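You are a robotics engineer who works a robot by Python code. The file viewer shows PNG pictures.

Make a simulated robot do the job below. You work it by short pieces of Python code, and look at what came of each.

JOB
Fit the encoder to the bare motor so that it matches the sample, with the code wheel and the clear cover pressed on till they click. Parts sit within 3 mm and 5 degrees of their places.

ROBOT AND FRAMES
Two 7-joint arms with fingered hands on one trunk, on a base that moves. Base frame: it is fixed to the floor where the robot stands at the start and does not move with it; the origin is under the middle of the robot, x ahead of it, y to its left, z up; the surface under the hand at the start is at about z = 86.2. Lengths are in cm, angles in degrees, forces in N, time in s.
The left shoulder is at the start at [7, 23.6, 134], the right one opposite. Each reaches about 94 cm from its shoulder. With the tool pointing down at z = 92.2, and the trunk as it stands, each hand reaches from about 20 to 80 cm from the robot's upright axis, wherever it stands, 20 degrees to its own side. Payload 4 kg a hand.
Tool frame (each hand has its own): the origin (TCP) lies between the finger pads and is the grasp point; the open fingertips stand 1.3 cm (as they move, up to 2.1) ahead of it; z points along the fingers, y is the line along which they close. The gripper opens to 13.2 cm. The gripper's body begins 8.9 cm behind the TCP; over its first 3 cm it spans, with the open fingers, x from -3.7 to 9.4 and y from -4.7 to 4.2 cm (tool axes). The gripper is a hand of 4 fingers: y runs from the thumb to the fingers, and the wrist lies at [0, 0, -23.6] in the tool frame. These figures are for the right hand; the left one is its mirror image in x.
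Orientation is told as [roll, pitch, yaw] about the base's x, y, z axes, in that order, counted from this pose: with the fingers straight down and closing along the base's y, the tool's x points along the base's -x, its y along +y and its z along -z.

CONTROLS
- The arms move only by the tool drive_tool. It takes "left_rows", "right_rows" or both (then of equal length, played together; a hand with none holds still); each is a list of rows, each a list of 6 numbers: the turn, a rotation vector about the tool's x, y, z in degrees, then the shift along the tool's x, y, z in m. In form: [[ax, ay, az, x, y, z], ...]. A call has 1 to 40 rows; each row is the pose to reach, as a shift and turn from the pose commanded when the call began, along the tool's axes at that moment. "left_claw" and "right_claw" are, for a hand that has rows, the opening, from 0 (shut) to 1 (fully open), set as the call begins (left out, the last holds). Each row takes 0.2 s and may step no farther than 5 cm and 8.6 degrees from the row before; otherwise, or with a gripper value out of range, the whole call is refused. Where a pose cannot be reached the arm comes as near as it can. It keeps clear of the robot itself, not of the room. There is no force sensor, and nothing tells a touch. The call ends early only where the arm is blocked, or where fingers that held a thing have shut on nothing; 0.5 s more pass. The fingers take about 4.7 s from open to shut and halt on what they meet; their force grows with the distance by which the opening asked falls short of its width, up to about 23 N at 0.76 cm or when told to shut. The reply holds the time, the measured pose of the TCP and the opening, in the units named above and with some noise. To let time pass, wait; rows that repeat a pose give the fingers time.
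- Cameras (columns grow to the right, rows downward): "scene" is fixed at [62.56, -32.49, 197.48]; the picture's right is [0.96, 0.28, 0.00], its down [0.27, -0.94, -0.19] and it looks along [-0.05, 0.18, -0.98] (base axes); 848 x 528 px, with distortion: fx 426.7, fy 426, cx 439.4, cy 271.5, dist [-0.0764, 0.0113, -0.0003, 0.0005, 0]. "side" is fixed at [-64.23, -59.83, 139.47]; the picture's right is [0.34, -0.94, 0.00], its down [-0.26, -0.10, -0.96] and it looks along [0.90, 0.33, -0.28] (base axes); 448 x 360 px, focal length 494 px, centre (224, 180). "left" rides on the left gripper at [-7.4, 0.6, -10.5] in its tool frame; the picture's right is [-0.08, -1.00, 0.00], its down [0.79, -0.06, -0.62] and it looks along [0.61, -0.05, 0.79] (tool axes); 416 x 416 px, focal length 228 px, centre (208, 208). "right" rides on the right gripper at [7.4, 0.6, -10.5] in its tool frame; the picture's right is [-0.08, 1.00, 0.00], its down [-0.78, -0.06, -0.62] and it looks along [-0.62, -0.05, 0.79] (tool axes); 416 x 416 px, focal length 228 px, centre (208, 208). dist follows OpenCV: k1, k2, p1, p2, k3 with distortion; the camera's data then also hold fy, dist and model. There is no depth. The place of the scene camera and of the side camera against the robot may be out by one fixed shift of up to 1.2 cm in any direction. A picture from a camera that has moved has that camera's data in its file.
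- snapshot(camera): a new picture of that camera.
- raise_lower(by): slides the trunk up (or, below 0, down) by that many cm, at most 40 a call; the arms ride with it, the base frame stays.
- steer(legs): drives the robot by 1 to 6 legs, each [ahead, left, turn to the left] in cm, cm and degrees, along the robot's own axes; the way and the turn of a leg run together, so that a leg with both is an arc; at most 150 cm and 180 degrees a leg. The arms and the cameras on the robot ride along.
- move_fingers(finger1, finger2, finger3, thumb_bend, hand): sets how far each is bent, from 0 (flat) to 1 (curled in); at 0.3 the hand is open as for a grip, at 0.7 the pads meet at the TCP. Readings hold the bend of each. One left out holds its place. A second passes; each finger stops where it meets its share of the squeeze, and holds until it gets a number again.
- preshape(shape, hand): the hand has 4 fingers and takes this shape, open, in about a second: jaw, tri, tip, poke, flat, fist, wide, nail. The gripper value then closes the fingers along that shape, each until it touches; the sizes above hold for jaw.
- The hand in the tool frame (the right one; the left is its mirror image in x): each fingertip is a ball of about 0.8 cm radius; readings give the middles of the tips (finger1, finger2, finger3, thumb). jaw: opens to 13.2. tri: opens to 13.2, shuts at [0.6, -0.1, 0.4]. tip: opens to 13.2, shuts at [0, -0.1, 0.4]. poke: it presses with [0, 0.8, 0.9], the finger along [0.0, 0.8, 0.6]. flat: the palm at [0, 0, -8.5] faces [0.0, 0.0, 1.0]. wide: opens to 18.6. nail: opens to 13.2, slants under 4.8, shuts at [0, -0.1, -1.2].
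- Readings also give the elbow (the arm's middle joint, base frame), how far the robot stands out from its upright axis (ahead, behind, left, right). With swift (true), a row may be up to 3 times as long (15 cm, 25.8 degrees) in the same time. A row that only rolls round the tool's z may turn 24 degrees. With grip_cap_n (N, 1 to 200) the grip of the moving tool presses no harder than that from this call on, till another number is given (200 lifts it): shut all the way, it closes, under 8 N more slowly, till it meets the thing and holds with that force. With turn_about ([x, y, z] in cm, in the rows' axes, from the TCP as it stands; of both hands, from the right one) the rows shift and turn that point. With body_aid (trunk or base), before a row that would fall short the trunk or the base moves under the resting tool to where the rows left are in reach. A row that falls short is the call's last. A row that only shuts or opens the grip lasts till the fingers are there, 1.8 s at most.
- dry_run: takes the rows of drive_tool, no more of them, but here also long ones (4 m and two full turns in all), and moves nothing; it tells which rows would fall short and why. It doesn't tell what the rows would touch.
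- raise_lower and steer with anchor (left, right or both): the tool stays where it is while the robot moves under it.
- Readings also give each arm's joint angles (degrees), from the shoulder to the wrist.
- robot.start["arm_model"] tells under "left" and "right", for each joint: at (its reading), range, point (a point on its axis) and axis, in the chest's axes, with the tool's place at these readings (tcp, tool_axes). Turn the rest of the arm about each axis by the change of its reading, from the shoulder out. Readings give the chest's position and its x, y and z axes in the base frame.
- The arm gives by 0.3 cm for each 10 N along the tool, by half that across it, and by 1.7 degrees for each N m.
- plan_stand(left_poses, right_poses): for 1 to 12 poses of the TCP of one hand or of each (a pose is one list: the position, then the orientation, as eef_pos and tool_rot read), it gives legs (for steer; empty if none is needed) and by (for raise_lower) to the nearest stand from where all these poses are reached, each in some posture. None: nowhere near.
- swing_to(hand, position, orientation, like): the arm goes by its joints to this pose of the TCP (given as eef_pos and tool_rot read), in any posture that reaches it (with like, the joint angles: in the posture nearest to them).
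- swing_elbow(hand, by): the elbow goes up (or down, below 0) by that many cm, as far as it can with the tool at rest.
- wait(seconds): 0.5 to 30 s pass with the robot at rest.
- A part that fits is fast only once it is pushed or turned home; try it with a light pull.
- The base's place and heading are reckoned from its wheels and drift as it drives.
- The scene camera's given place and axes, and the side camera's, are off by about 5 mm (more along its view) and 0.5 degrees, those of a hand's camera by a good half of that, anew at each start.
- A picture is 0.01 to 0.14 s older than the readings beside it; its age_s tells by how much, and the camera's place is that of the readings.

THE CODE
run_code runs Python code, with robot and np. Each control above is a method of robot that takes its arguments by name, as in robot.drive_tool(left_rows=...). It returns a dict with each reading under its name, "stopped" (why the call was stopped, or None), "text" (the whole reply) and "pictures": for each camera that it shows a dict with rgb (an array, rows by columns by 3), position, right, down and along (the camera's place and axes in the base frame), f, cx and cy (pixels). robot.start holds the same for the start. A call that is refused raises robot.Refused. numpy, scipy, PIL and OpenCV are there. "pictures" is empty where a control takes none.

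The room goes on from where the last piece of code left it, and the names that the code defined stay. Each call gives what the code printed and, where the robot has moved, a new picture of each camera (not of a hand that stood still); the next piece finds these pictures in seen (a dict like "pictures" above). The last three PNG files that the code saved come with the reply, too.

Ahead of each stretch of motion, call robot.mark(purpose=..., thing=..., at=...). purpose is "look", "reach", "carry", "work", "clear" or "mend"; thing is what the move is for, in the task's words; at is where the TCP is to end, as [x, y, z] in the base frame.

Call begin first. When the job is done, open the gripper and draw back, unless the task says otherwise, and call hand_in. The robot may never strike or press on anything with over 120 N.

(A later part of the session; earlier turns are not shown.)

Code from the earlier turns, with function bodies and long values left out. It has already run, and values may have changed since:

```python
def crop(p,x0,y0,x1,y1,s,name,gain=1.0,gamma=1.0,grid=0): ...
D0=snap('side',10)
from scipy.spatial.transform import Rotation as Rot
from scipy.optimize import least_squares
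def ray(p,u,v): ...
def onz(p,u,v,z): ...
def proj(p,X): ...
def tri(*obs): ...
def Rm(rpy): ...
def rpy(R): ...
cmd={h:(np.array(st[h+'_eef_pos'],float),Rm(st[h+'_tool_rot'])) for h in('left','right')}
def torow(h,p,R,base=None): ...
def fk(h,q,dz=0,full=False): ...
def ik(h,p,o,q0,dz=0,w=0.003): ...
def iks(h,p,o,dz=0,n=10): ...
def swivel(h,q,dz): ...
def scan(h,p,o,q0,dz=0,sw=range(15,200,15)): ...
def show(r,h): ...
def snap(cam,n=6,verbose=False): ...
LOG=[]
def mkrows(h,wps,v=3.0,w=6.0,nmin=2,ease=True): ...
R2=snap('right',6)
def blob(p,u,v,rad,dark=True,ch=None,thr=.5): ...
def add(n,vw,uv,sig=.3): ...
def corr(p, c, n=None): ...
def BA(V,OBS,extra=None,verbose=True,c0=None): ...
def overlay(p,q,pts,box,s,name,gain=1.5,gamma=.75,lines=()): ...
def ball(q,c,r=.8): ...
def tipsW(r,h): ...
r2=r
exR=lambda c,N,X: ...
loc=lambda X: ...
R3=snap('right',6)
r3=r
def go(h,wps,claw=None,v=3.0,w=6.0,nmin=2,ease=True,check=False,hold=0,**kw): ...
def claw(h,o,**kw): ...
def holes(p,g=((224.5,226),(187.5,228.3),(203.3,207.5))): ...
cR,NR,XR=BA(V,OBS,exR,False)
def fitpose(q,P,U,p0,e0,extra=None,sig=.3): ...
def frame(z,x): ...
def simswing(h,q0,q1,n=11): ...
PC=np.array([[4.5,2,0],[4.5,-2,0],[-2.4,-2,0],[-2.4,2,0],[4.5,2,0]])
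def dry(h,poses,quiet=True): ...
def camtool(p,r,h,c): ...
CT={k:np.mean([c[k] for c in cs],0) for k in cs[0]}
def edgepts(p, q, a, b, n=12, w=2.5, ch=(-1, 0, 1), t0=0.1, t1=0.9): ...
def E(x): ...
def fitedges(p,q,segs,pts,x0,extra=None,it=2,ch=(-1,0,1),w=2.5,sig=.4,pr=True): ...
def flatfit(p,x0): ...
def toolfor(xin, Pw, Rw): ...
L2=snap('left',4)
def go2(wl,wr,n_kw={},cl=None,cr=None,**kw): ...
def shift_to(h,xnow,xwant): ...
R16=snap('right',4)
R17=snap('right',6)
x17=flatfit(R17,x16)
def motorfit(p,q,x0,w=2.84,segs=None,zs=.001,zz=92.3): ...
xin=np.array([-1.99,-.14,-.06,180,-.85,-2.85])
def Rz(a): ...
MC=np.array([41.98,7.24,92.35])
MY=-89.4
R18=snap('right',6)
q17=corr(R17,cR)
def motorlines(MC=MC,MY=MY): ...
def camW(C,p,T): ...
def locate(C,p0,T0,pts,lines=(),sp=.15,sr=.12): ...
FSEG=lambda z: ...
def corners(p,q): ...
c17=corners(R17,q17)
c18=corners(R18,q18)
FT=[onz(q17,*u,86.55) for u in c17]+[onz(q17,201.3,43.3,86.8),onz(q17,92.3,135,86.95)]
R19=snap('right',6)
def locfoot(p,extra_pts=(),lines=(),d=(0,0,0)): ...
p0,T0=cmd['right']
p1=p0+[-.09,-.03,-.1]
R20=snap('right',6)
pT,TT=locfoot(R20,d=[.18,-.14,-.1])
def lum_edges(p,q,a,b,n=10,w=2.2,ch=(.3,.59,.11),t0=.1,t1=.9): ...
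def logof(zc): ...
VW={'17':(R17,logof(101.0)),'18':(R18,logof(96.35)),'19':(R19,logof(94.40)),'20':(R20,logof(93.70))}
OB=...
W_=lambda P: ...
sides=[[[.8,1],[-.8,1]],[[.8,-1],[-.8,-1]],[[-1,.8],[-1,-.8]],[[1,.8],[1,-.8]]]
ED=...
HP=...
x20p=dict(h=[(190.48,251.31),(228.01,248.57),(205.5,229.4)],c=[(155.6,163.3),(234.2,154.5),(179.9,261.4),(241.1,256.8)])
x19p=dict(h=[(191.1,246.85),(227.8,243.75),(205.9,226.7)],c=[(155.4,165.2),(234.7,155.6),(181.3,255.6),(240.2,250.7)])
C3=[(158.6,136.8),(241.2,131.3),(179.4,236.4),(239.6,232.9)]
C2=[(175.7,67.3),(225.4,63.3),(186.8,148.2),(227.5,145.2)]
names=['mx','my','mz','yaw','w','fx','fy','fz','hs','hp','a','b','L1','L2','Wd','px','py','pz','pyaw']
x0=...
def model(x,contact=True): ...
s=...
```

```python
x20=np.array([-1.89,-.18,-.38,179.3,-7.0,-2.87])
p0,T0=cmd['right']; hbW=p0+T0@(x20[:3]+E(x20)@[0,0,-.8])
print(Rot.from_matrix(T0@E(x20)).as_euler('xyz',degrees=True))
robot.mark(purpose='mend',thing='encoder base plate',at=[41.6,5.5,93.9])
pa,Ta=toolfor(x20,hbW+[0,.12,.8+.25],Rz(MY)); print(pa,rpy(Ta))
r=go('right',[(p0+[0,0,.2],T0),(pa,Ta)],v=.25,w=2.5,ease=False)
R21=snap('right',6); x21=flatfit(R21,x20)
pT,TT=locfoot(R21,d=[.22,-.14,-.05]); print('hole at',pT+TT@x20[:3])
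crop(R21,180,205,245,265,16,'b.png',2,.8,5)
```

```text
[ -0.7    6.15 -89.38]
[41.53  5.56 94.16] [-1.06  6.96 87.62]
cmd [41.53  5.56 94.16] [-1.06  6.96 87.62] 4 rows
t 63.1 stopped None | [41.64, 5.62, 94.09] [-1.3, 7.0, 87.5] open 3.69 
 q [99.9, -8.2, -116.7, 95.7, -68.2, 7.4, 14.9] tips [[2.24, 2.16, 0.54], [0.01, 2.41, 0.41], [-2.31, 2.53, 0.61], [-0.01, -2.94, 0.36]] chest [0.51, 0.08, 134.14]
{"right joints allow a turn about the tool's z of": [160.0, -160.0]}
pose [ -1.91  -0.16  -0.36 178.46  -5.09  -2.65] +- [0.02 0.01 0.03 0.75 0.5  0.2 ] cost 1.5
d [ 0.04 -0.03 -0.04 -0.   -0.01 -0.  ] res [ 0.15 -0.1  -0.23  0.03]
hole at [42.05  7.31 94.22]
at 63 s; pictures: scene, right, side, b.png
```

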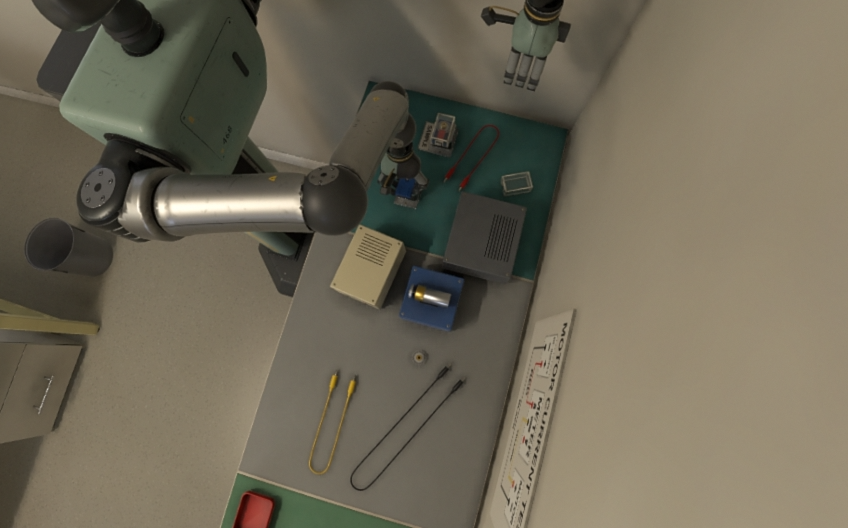

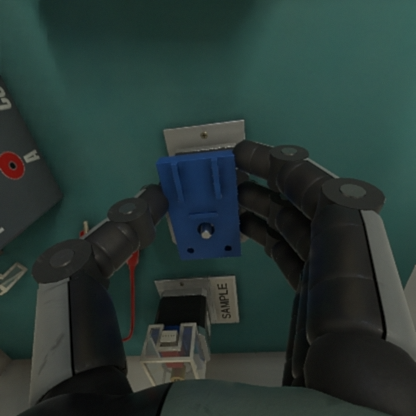

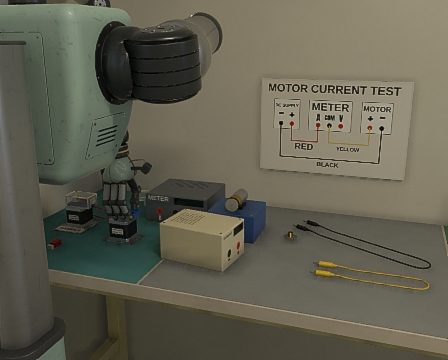

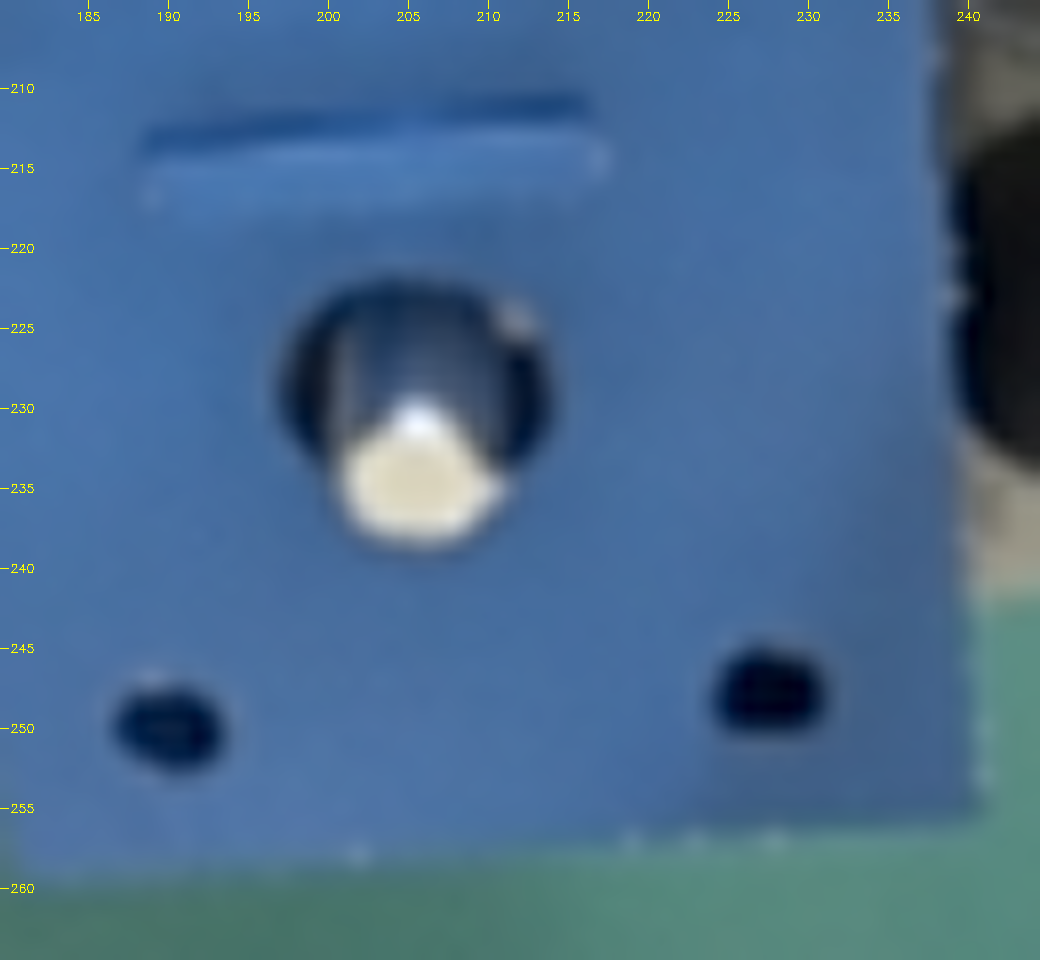

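```python
p0,T0=cmd['right']; robot.mark(purpose='carry',thing='encoder base plate',at=[41.5,5.6,93.7])
r=go('right',[(p0+[-.03,.05,-.08],T0),(p0+[-.03,.05,-.45],T0)],v=.15,ease=False)
R22=snap('right',6); x22=flatfit(R22,x21)
pT,TT=locfoot(R22,d=[.25,-.16,-.08]); print('hole at',pT+TT@x20[:3])
for p in (R21,R22): print([blob(p,*u,5,True) for u in((190.2,250),(227.6,247.7))])
crop(R22,180,205,245,265,16,'b.png',2,.8,5)
crop(R22,140,110,290,270,7,'a.png',2,.8,10)
```

```text
cmd [41.5   5.61 93.71] [-1.06  6.96 87.62] 4 rows
t 64.2 stopped None | [41.69, 5.71, 94.04] [-1.1, 6.7, 87.6] open 3.69 
 q [99.7, -8.1, -116.8, 95.7, -67.9, 7.3, 14.6] tips [[2.24, 2.16, 0.54], [0.03, 2.26, 0.35], [-2.25, 2.39, 0.44], [-0.01, -2.94, 0.36]] chest [0.44, 0.01, 134.15]
{"right joints allow a turn about the tool's z of": [160.0, -150.0]}
pose [ -1.9   -0.19  -0.39 178.08  -5.7   -2.44] +- [0.02 0.01 0.03 0.74 0.5  0.19] cost 1.4
d [-0.02  0.06  0.07  0.01  0.   -0.  ] res [-0.3   0.12  0.33  0.03]
hole at [41.99  7.42 93.84]
[(np.float64(190.23), np.float64(250.12)), (np.float64(227.68), np.float64(247.89))]
[(np.float64(189.67), np.float64(250.49)), (np.float64(227.41), np.float64(248.57))]
at 64 s; pictures: scene, side, b.png, a.png
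```

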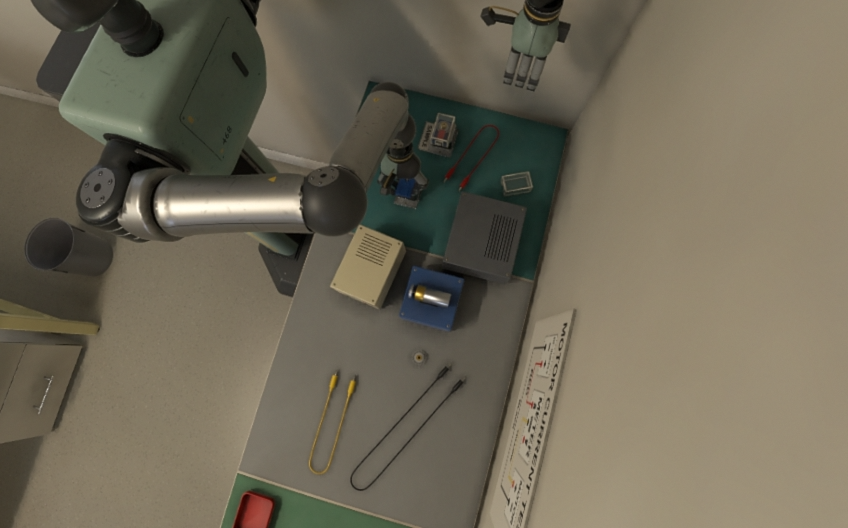

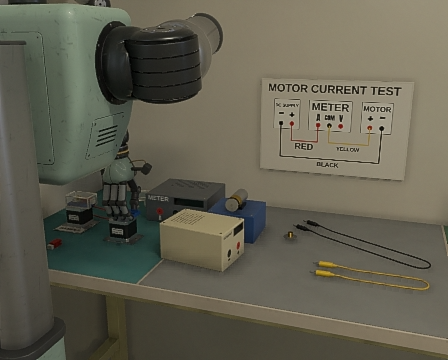

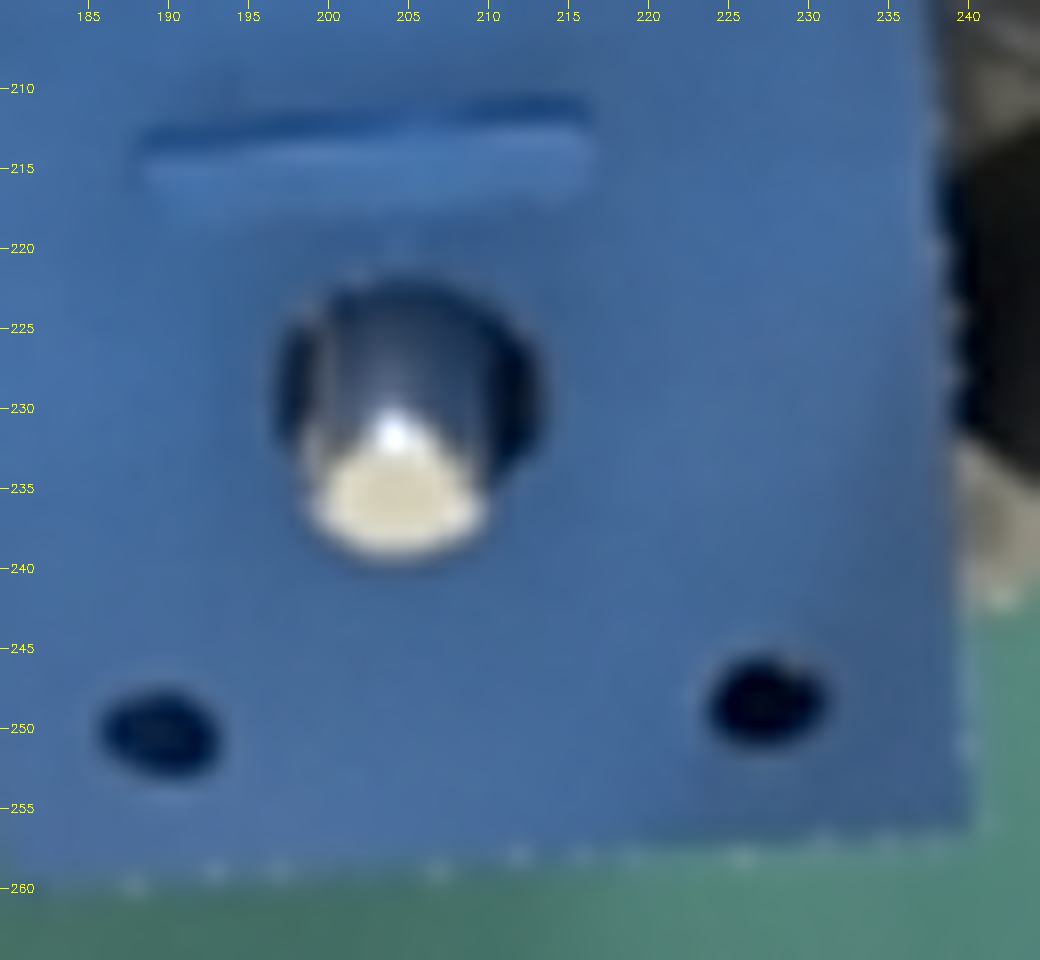

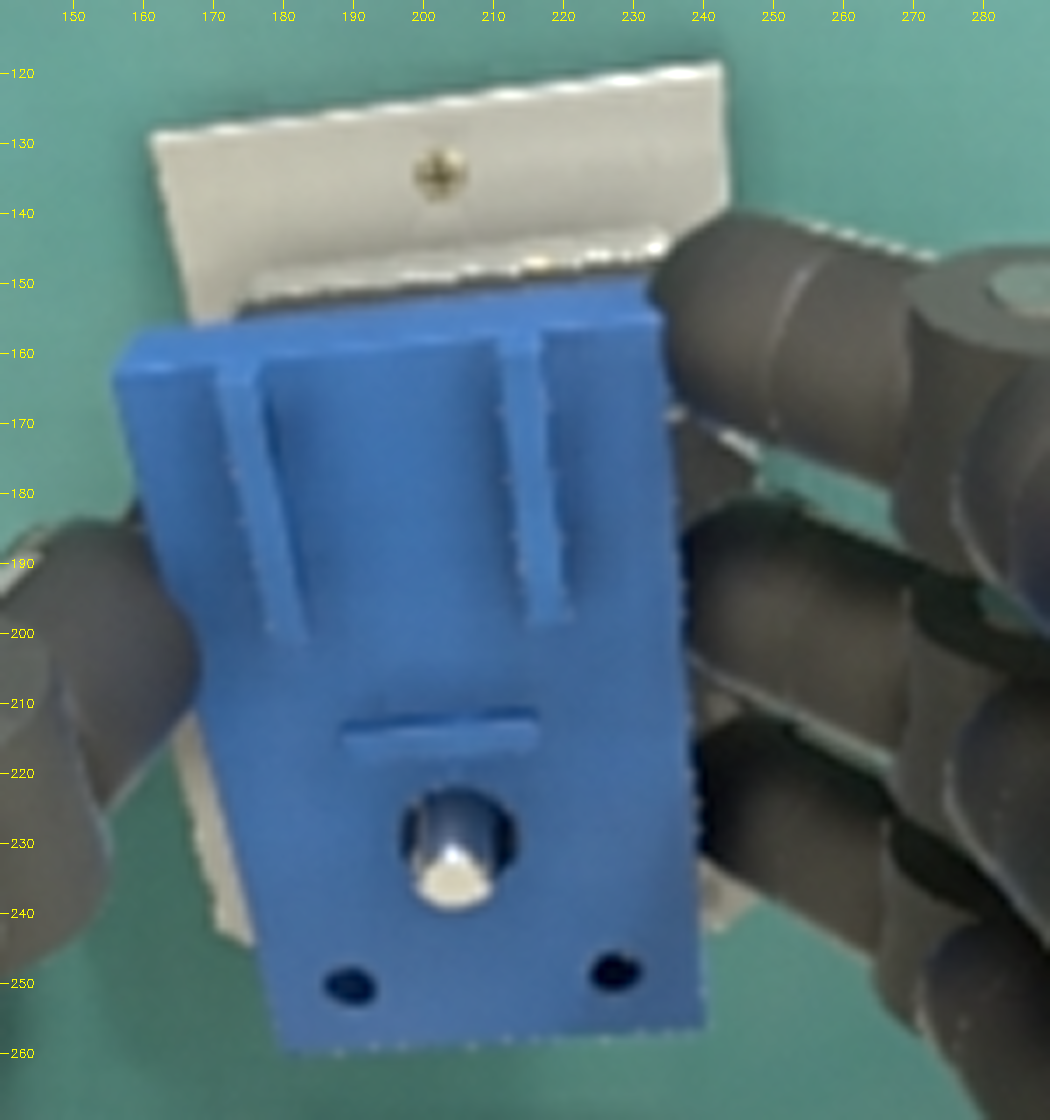

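```python
p0,T0=cmd['right']
r=go('right',[(p0+[.01,-.04,.22],T0)],nmin=1)
R23=snap('right',4); pT,TT=locfoot(R23,d=[.25,-.16,-.02]); print('hole at',pT+TT@x20[:3],blob(R23,204.5,235.5,7,False,[1,0,0]))
robot.mark(purpose='clear',thing='encoder base plate',at=[41.5,5.6,94])
r=claw('right',4.8)
R24=snap('right',6)
crop(R24,140,110,290,270,7,'a.png',2,.8,10)
D2=snap('side',6); crop(D2,95,185,150,235,16,'c.png',1.3,.8,5)
```

```text
cmd [41.51  5.57 93.93] [-1.06  6.96 87.62] 1 rows
t 64.7 stopped None | [41.64, 5.56, 93.98] [-1.1, 6.7, 87.6] open 3.69 
 q [99.7, -8.0, -116.8, 95.6, -68.0, 7.4, 14.4] tips [[2.24, 2.16, 0.54], [0.03, 2.26, 0.35], [-2.28, 2.51, 0.46], [-0.01, -2.94, 0.36]] chest [0.49, 0.03, 134.13]
{"right joints allow a turn about the tool's z of": [160.0, -150.0]}
d [ 0.01  0.07 -0.03  0.02 -0.    0.01] res [ 0.27  0.04 -0.26  0.04]
hole at [42.03  7.39 94.03] (np.float64(205.08), np.float64(234.89))
t 66.2 stopped None | [41.79, 5.66, 93.77] [-1.3, 7.0, 87.6] open 4.78 
 q [99.6, -8.2, -116.9, 95.6, -68.1, 7.1, 14.8] tips [[2.27, 2.88, 0.6], [-0.02, 3.02, 0.42], [-2.32, 3.27, 0.43], [0.02, -3.32, 0.39]] chest [0.53, 0.03, 134.13]
{"right joints allow a turn about the tool's z of": [160.0, -150.0]}
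at 66 s; pictures: scene, right, side, a.png, c.png
```

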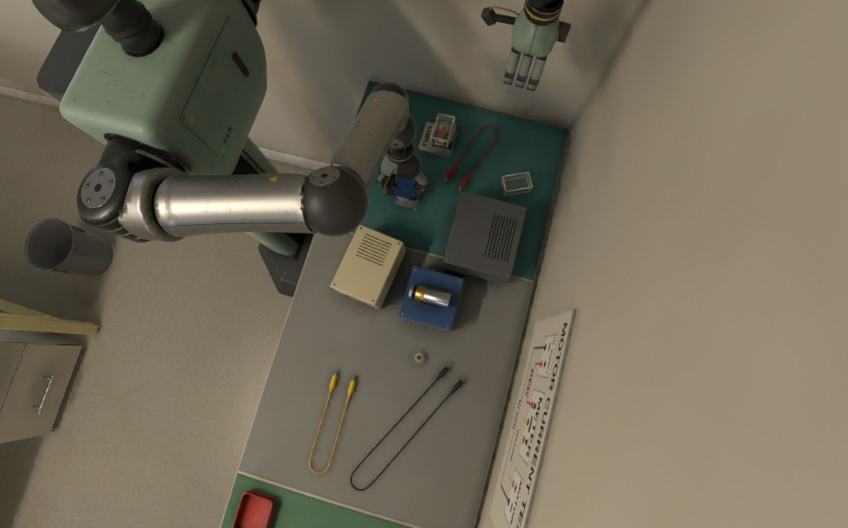

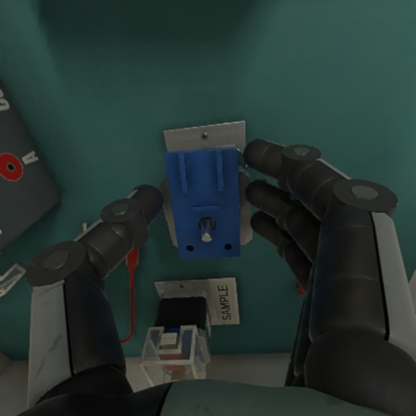

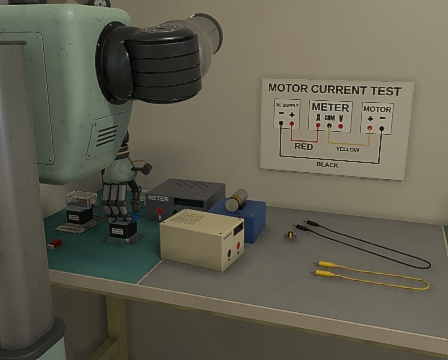

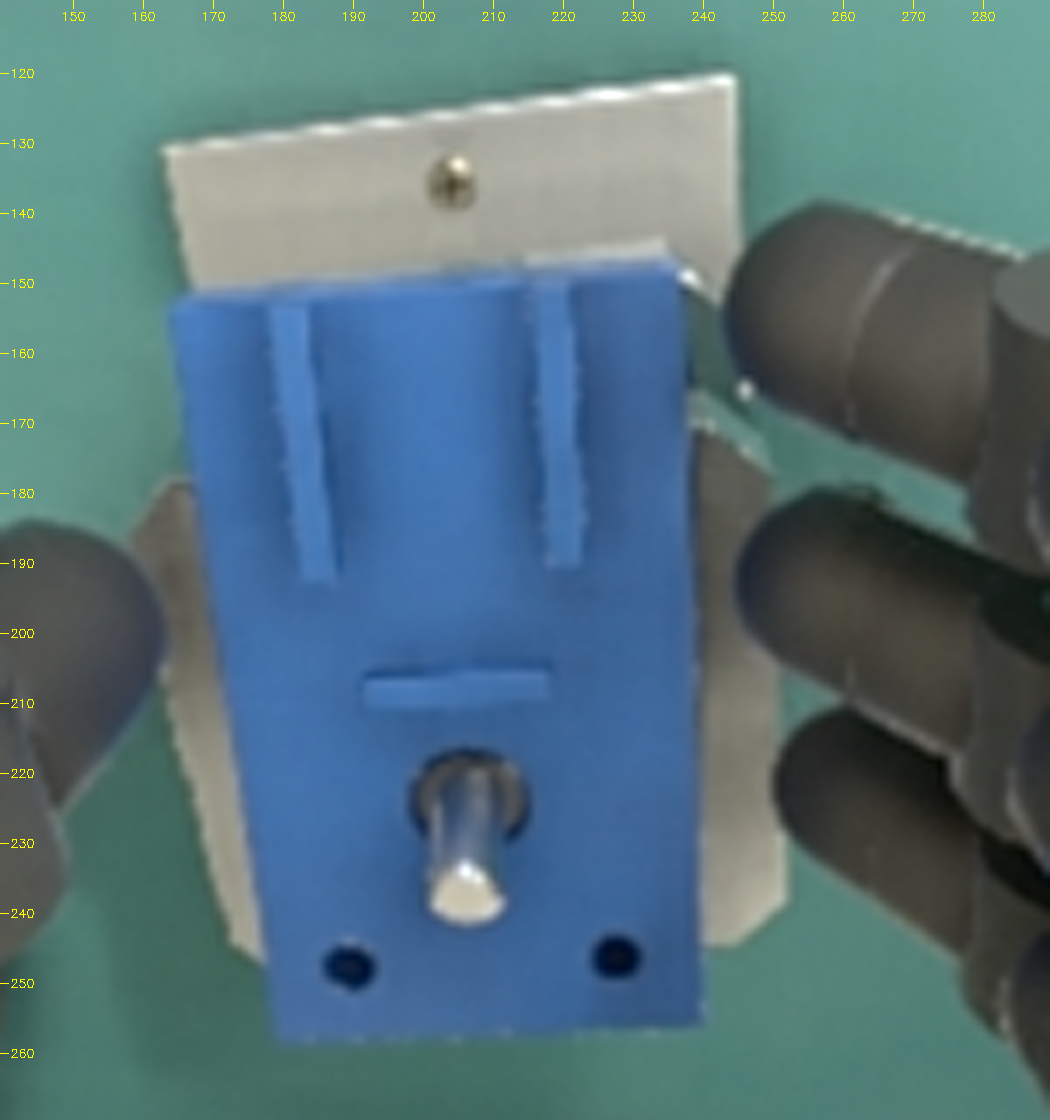

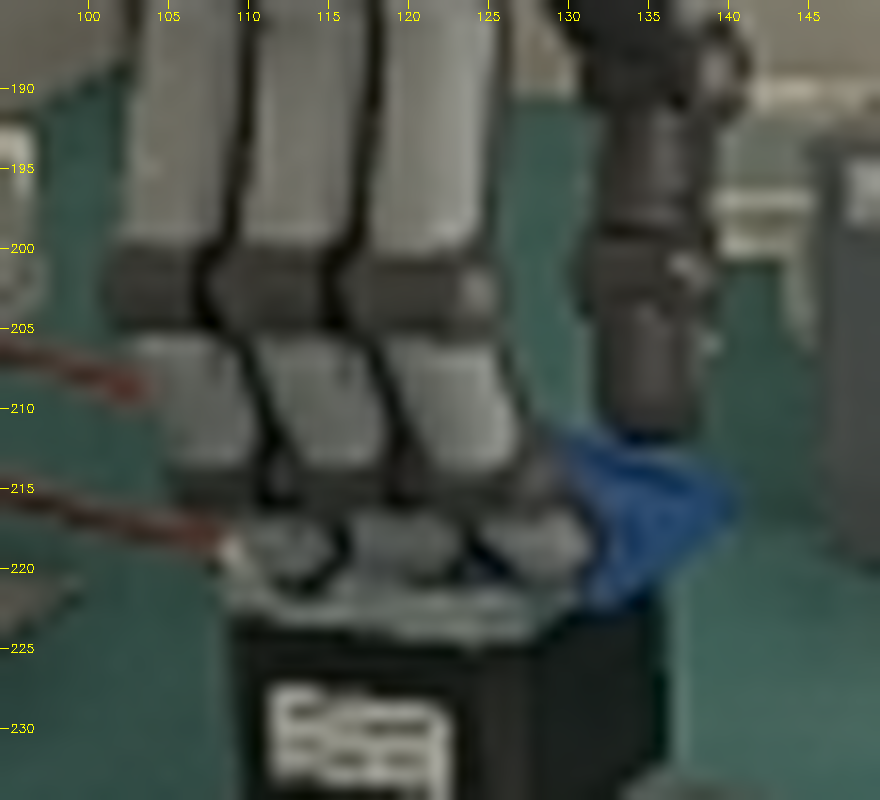

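```python
pT,TT=locfoot(R24,d=[.27,-.1,-.1]); q24=camW(CT,pT,TT)
Hh=np.array([[-1.62,1.21,0],[-1.62,-1.21,0],[0,0,0]]); Cc=np.array([[4.45,2,0],[4.45,-2,0],[-2.38,2,0],[-2.38,-2,0]])
U=[blob(R24,189.5,248,5,True),blob(R24,227.6,246.3,5,True),(206.4,223.9),(163.6,153.7),(237,148.6),(178.6,258.8),(240,256.2)]
PW=fitpose(q24,np.r_[Hh,Cc],U,[42,7.2,93.7],[0,10,-88])
print((((Hh-[0,0,.8])@E(PW).T+PW[:3])-MC)@Rz(MY)-Hh)
overlay(R24,q24,(Hh-[0,0,.8])@E(PW).T+PW[:3],(150,140,270,270),9,'a.png',2,.8,motorlines())
print(tipsW(r,'right'))
```

```text
d [ 0.07 -0.09 -0.03 -0.02 -0.02  0.01] res [ 0.01 -0.08 -0.17 -0.09]
pose [ 42.06   7.23  93.54   0.16   9.43 -91.95] +- [0.01 0.02 0.03 0.63 0.53 0.14] rms px 0.29
[[-0.04  0.15  0.67]
 [-0.15  0.16  0.66]
 [-0.12  0.08  0.4 ]]
[[38.83  3.45 93.39]
 [38.78  5.75 93.28]
 [38.63  8.04 92.99]
 [45.11  5.46 93.46]]
at 66 s; pictures: a.png
```

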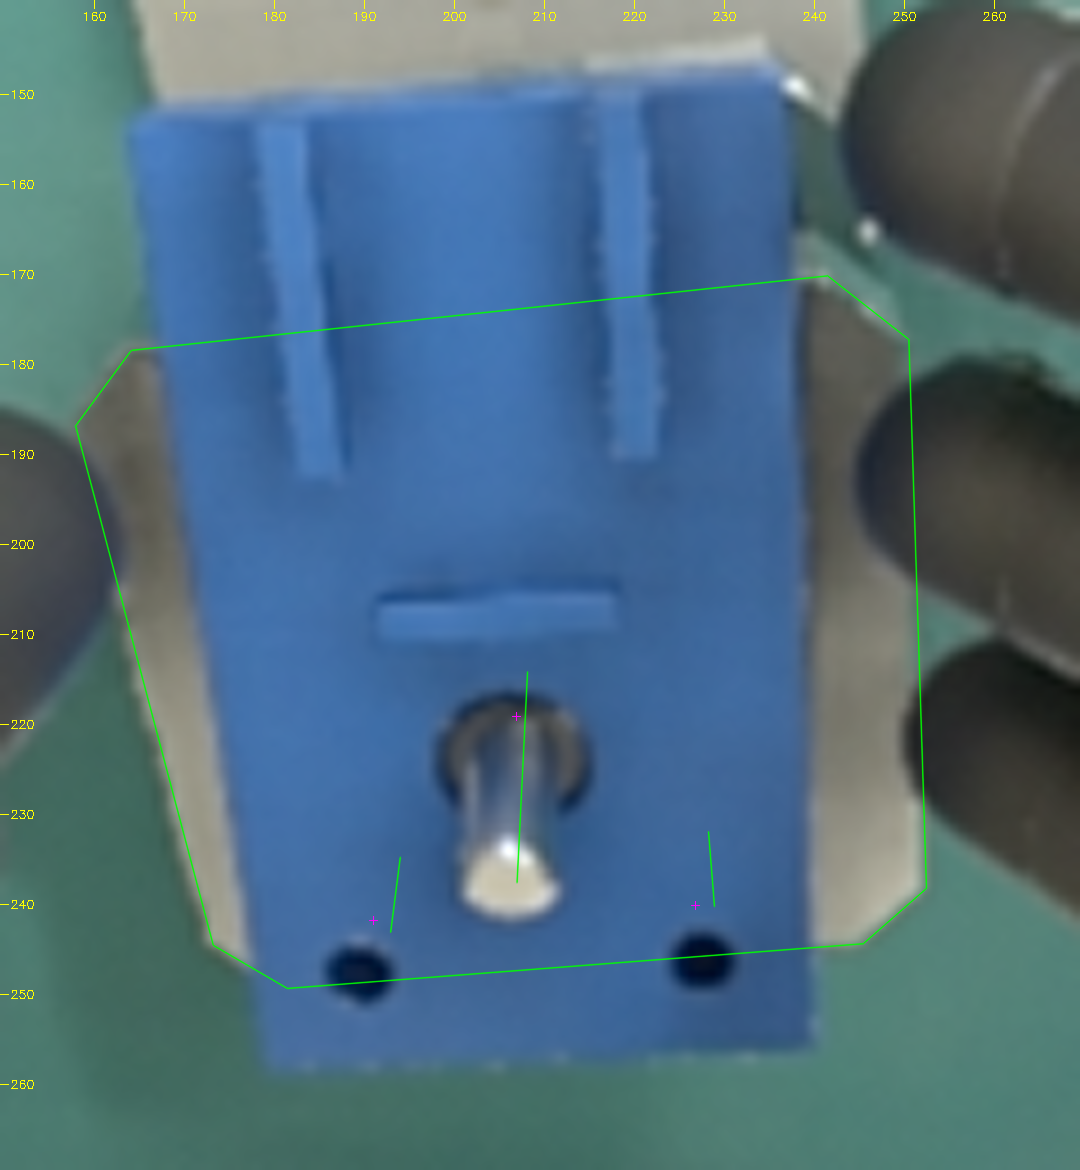

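```python
robot.mark(purpose='work',thing='encoder base plate',at=[41.7,5.6,93.8])
print(r['right_bend'])
r=robot.move_fingers(finger1=0.615,hand='right'); show(r,'right'); print(r['right_bend'])
R25=snap('right',6)
overlay(R25,q24,[],(150,130,280,270),8,'a.png',2,.8,motorlines())
```

```text
[0.57, 0.57, 0.55, 0.55]
t 67.3 stopped None | [41.79, 5.67, 93.78] [-1.3, 7.0, 87.6] open 4.72 
 q [99.7, -8.2, -116.9, 95.6, -68.1, 7.1, 14.8] tips [[2.31, 2.37, 0.49], [-0.03, 3.22, 0.54], [-2.28, 3.17, 0.54], [0.02, -3.32, 0.39]] chest [0.52, 0.03, 134.14]
[0.61, 0.56, 0.55, 0.55]
at 67 s; pictures: scene, side, a.png
```

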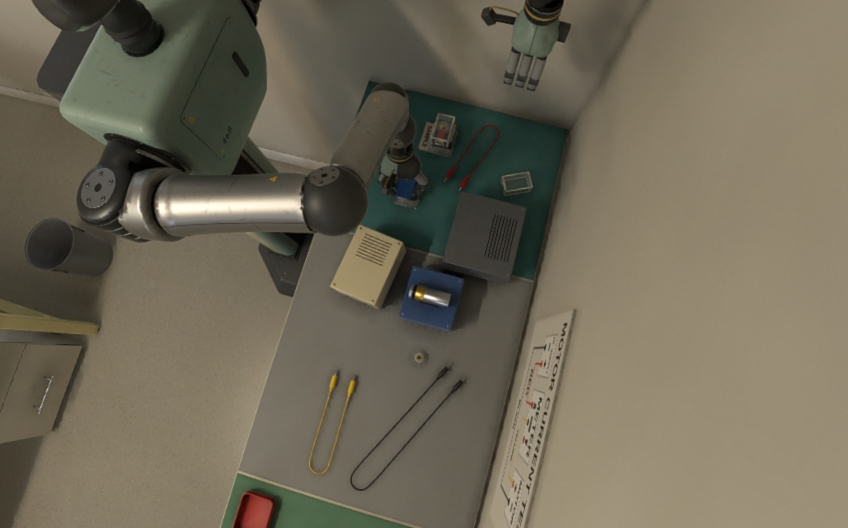

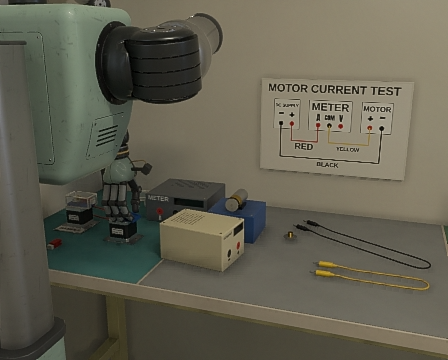

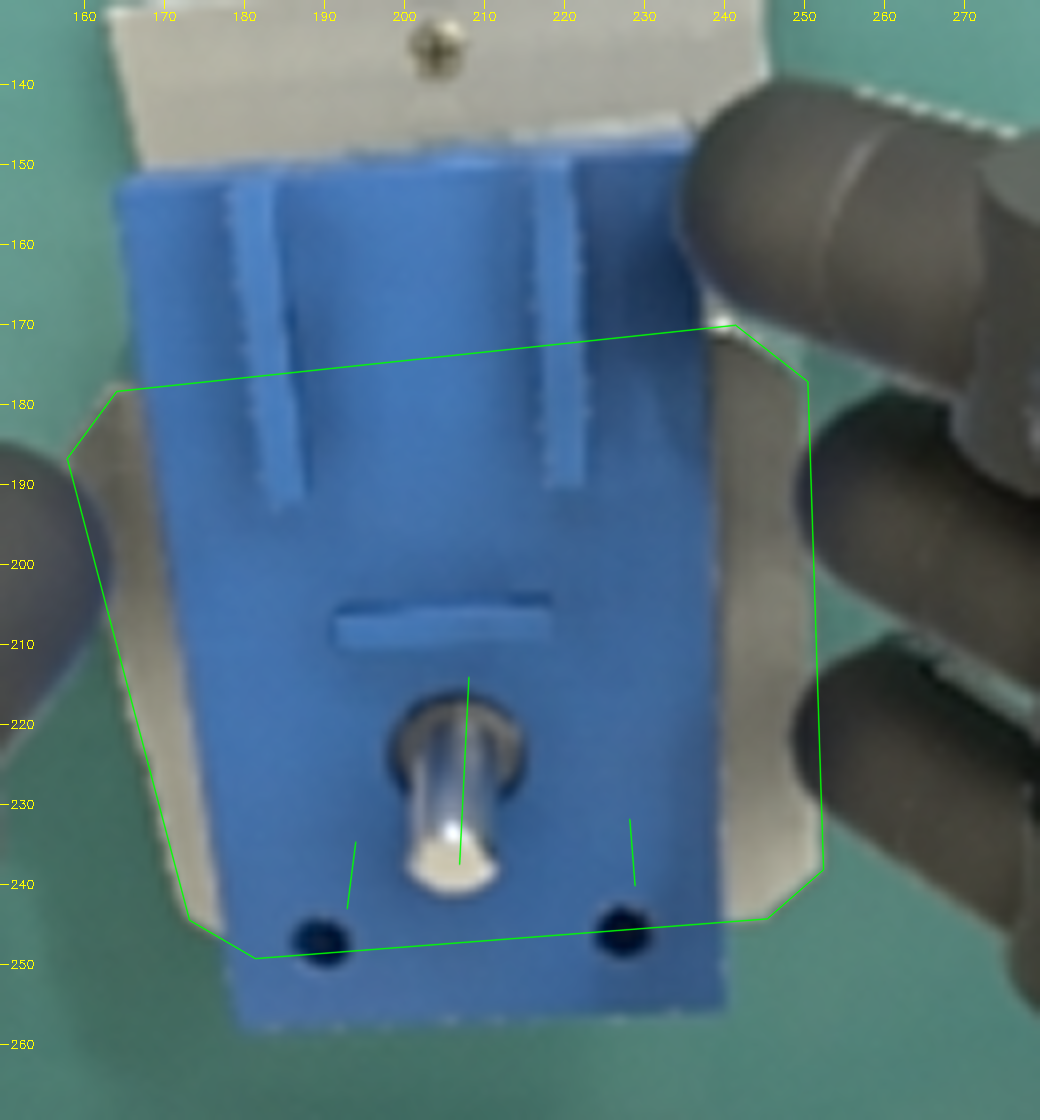

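```python
r=robot.move_fingers(finger1=0.634,hand='right'); show(r,'right'); print(r['right_bend'])
R25=snap('right',6)
overlay(R25,q24,[],(150,130,280,270),8,'a.png',2,.8,motorlines())
```

```text
t 68.2 stopped None | [41.79, 5.66, 93.79] [-1.3, 7.0, 87.6] open 4.38 
 q [99.7, -8.2, -116.9, 95.6, -68.1, 7.2, 14.7] tips [[2.33, 2.06, 0.51], [-0.03, 3.22, 0.54], [-2.28, 3.17, 0.54], [0.02, -3.32, 0.39]] chest [0.52, 0.03, 134.14]
[0.63, 0.56, 0.55, 0.55]
at 68 s; pictures: scene, right, side, a.png
```

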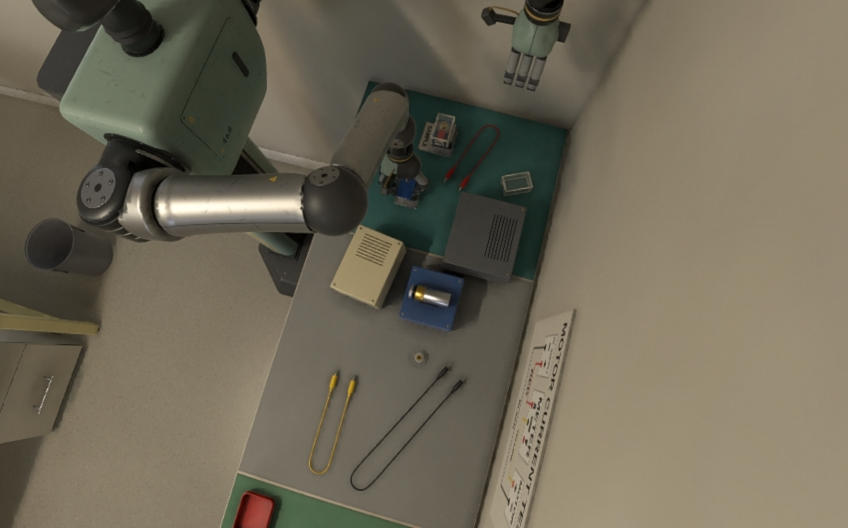

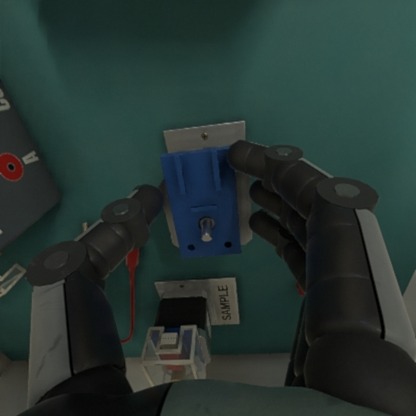

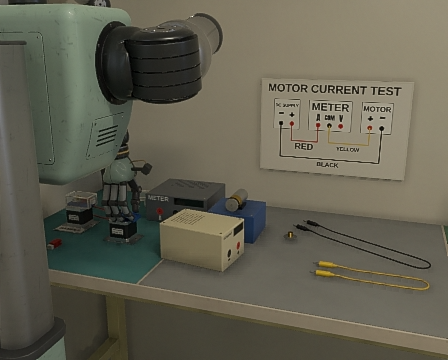

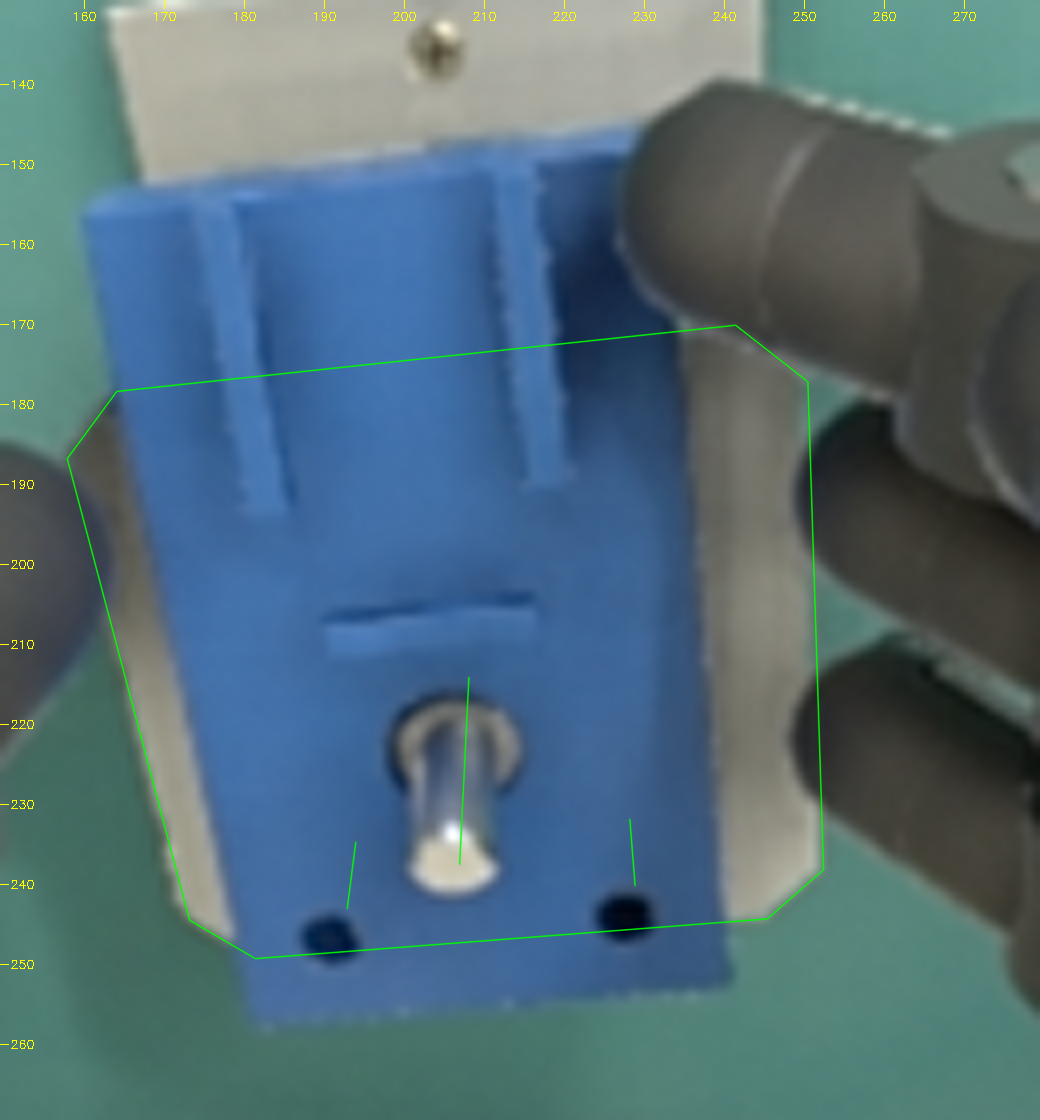

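```python
robot.mark(purpose='clear',thing='encoder base plate',at=[41.6,6,96.5])
r=go('right',[([41.6,5.8,96.5],[0,2,90])],claw=5.5,v=.8,ease=False)
R26=snap('right',6)
pT,TT=locfoot(R26,d=[.2,-.14,-.1]); q26=camW(CT,pT,TT)
def platelines(): return [PC*[4.45/4.5,1,1]@Rz(MY).T+MC+[0,0,.8]]
overlay(R26,q26,Hh@Rz(MY).T+MC+[0,0,.8],(150,110,270,240),9,'a.png',2,.8,motorlines()[:1]+platelines())
D2=snap('side',6); crop(D2,60,185,150,245,13,'c.png',1.3,.8,5)
```

```text
cmd [41.6  5.8 96.5] [ 0.  2. 90.] 4 rows
t 69.4 stopped None | [41.79, 5.87, 96.42] [0.0, 1.9, 90.2] open 5.44 
 q [101.7, -2.8, -113.9, 100.4, -65.9, 7.4, 12.0] tips [[2.29, 3.6, 0.52], [-0.05, 3.47, 0.43], [-2.27, 3.44, 0.5], [-0.05, -3.67, 0.28]] chest [0.52, -0.02, 134.14]
{"right joints allow a turn about the tool's z of": [160.0, -200.0]}
d [ 0.08 -0.03 -0.01 -0.01 -0.03  0.02] res [-0.03  0.04 -0.14 -0.08]
at 69 s; pictures: scene, right, side, a.png, c.png
```

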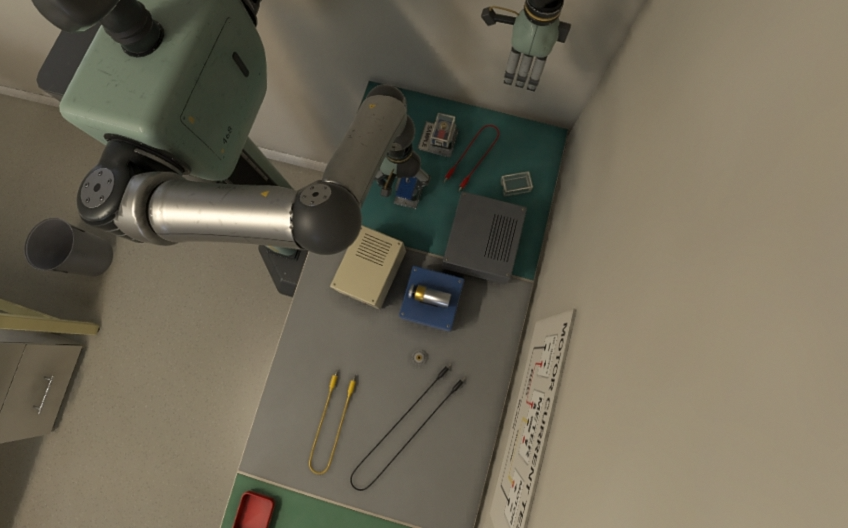

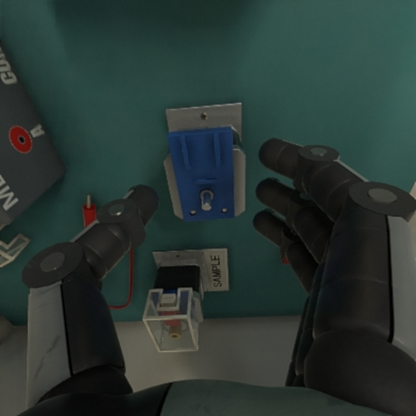

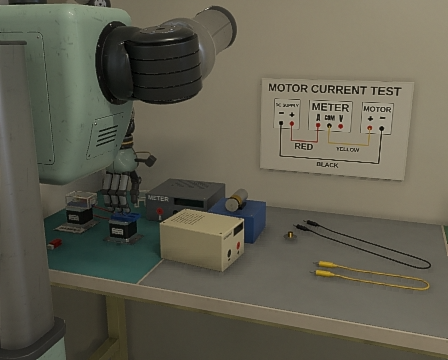

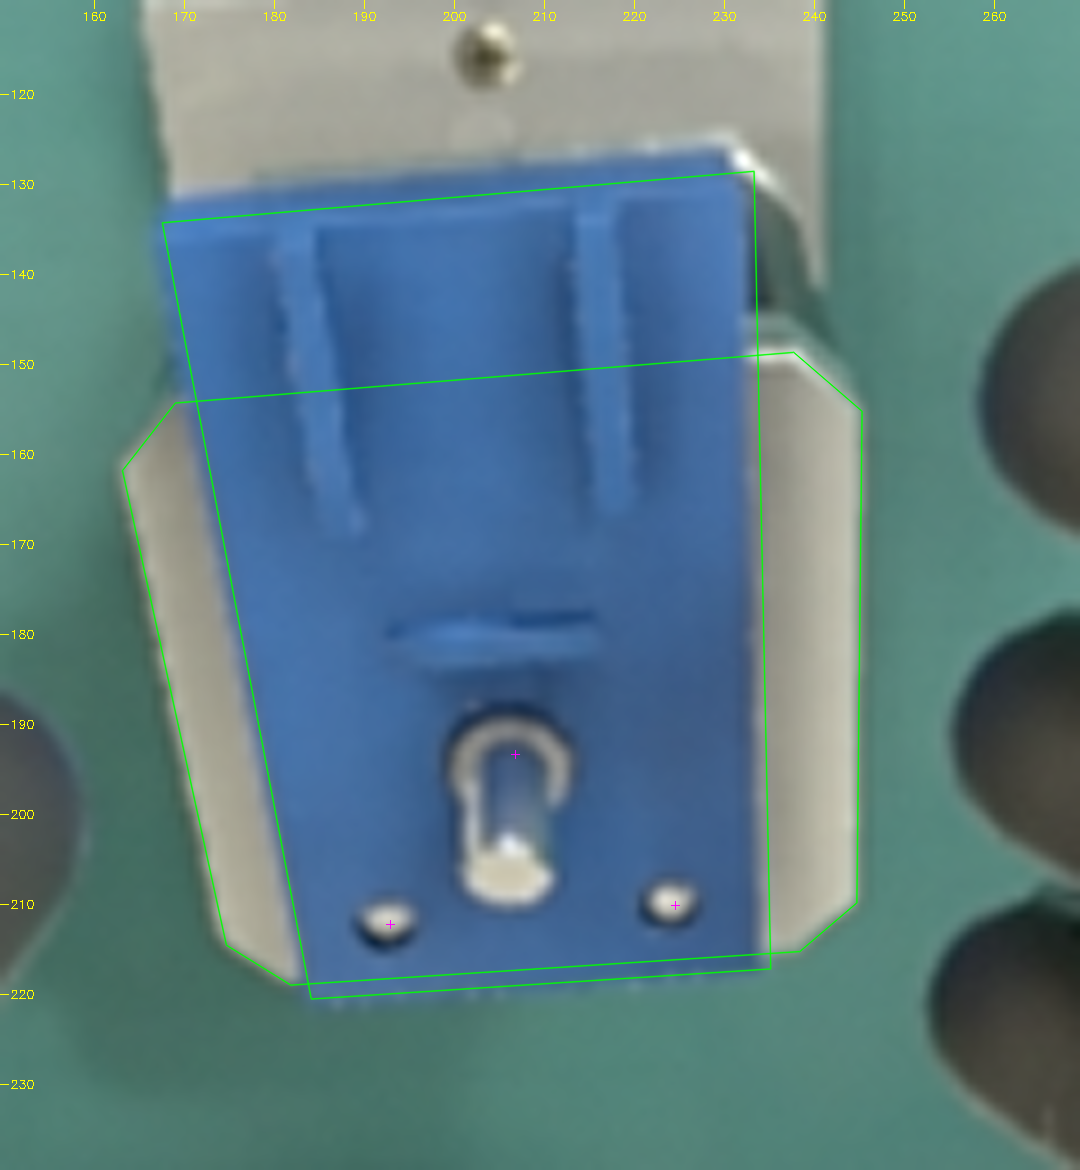

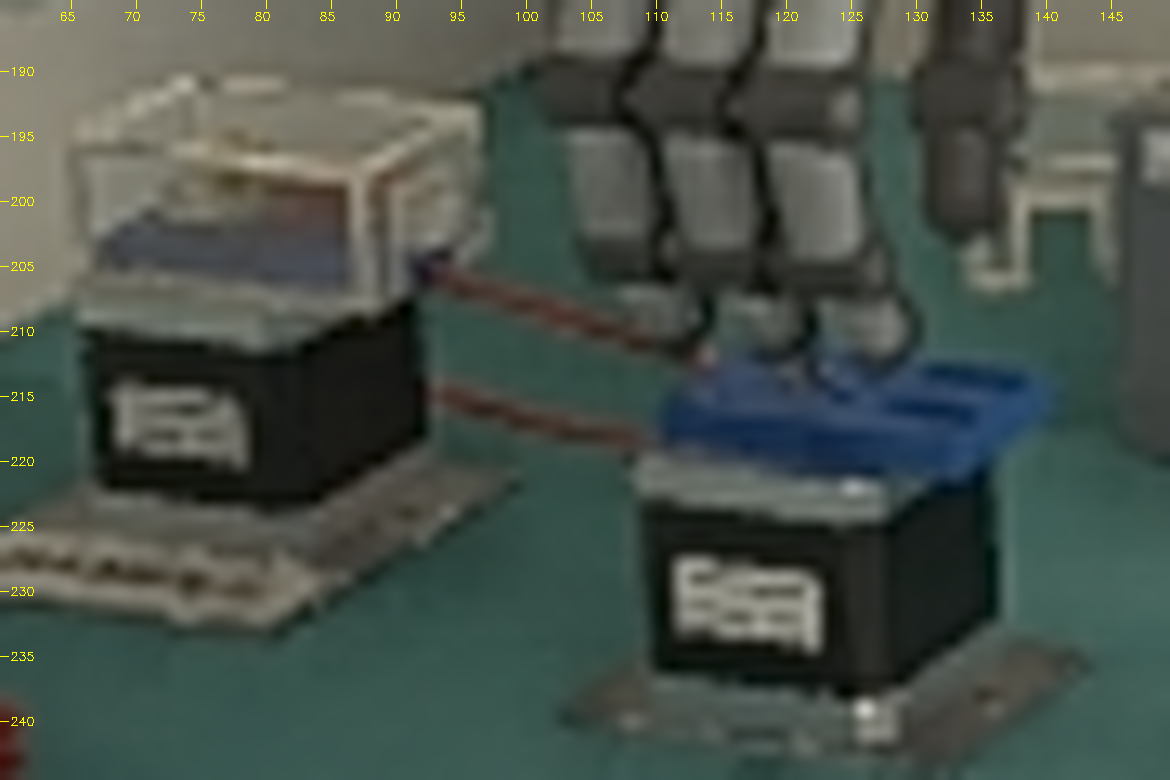

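```python
r26=r
robot.mark(purpose='reach',thing='code wheel',at=[57.1,-34.5,88.1])
r=robot.preshape(shape='tip',hand='right'); show(r,'right')
r=go('right',[([44,-1,102],[0,0,90]),([53,-23,103],[0,0,90]),([57.1,-33.5,96.5],[0,0,90])],claw=3.6,v=3.2,check=True)
R27=snap('right',6); r27=r; q=corr(R27,cR)
u=proj(q,XR['w'])[0].astype(int); print(u, proj(q,np.array([XR[k] for k in('s1','s2','s3','s4','m1','p1')])))
crop(R27,u[0]-40,u[1]-45,u[0]+40,u[1]+35,12,'a.png',1.3,.9,5)
```

```text
t 70.3 stopped None | [41.8, 5.91, 96.44] [0.0, 2.1, 90.2] open 13.08 
 q [101.7, -2.9, -113.9, 100.3, -66.0, 7.5, 12.0] tips [[2.37, 9.54, -0.71], [0.02, 7.31, 0.57], [-2.34, 10.03, -0.94], [0.01, -7.13, 0.57]] chest [0.53, 0.02, 134.14]
cmd [ 57.1 -33.5  96.5] [ 0.  0. 90.] 17 rows
t 74.9 stopped None | [57.16, -33.45, 96.34] [-0.2, 0.1, 90.1] open 3.54 
 q [104.7, 43.7, -125.8, 88.2, -64.6, 11.0, -46.5] tips [[2.27, 10.17, -1.17], [0.05, 2.63, 0.53], [-2.34, 10.0, -0.95], [0.01, -2.79, 0.43]] chest [0.61, -0.07, 134.0]
{"right joints allow a turn about the tool's z of": [220.0, -130.0]}
[204 127] [[286.82 252.23]
 [274.73 317.03]
 [157.1  259.87]
 [178.52 321.23]
 [218.58 342.95]
 [386.5  271.26]]
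at 75 s; pictures: scene, right, side, a.png
```

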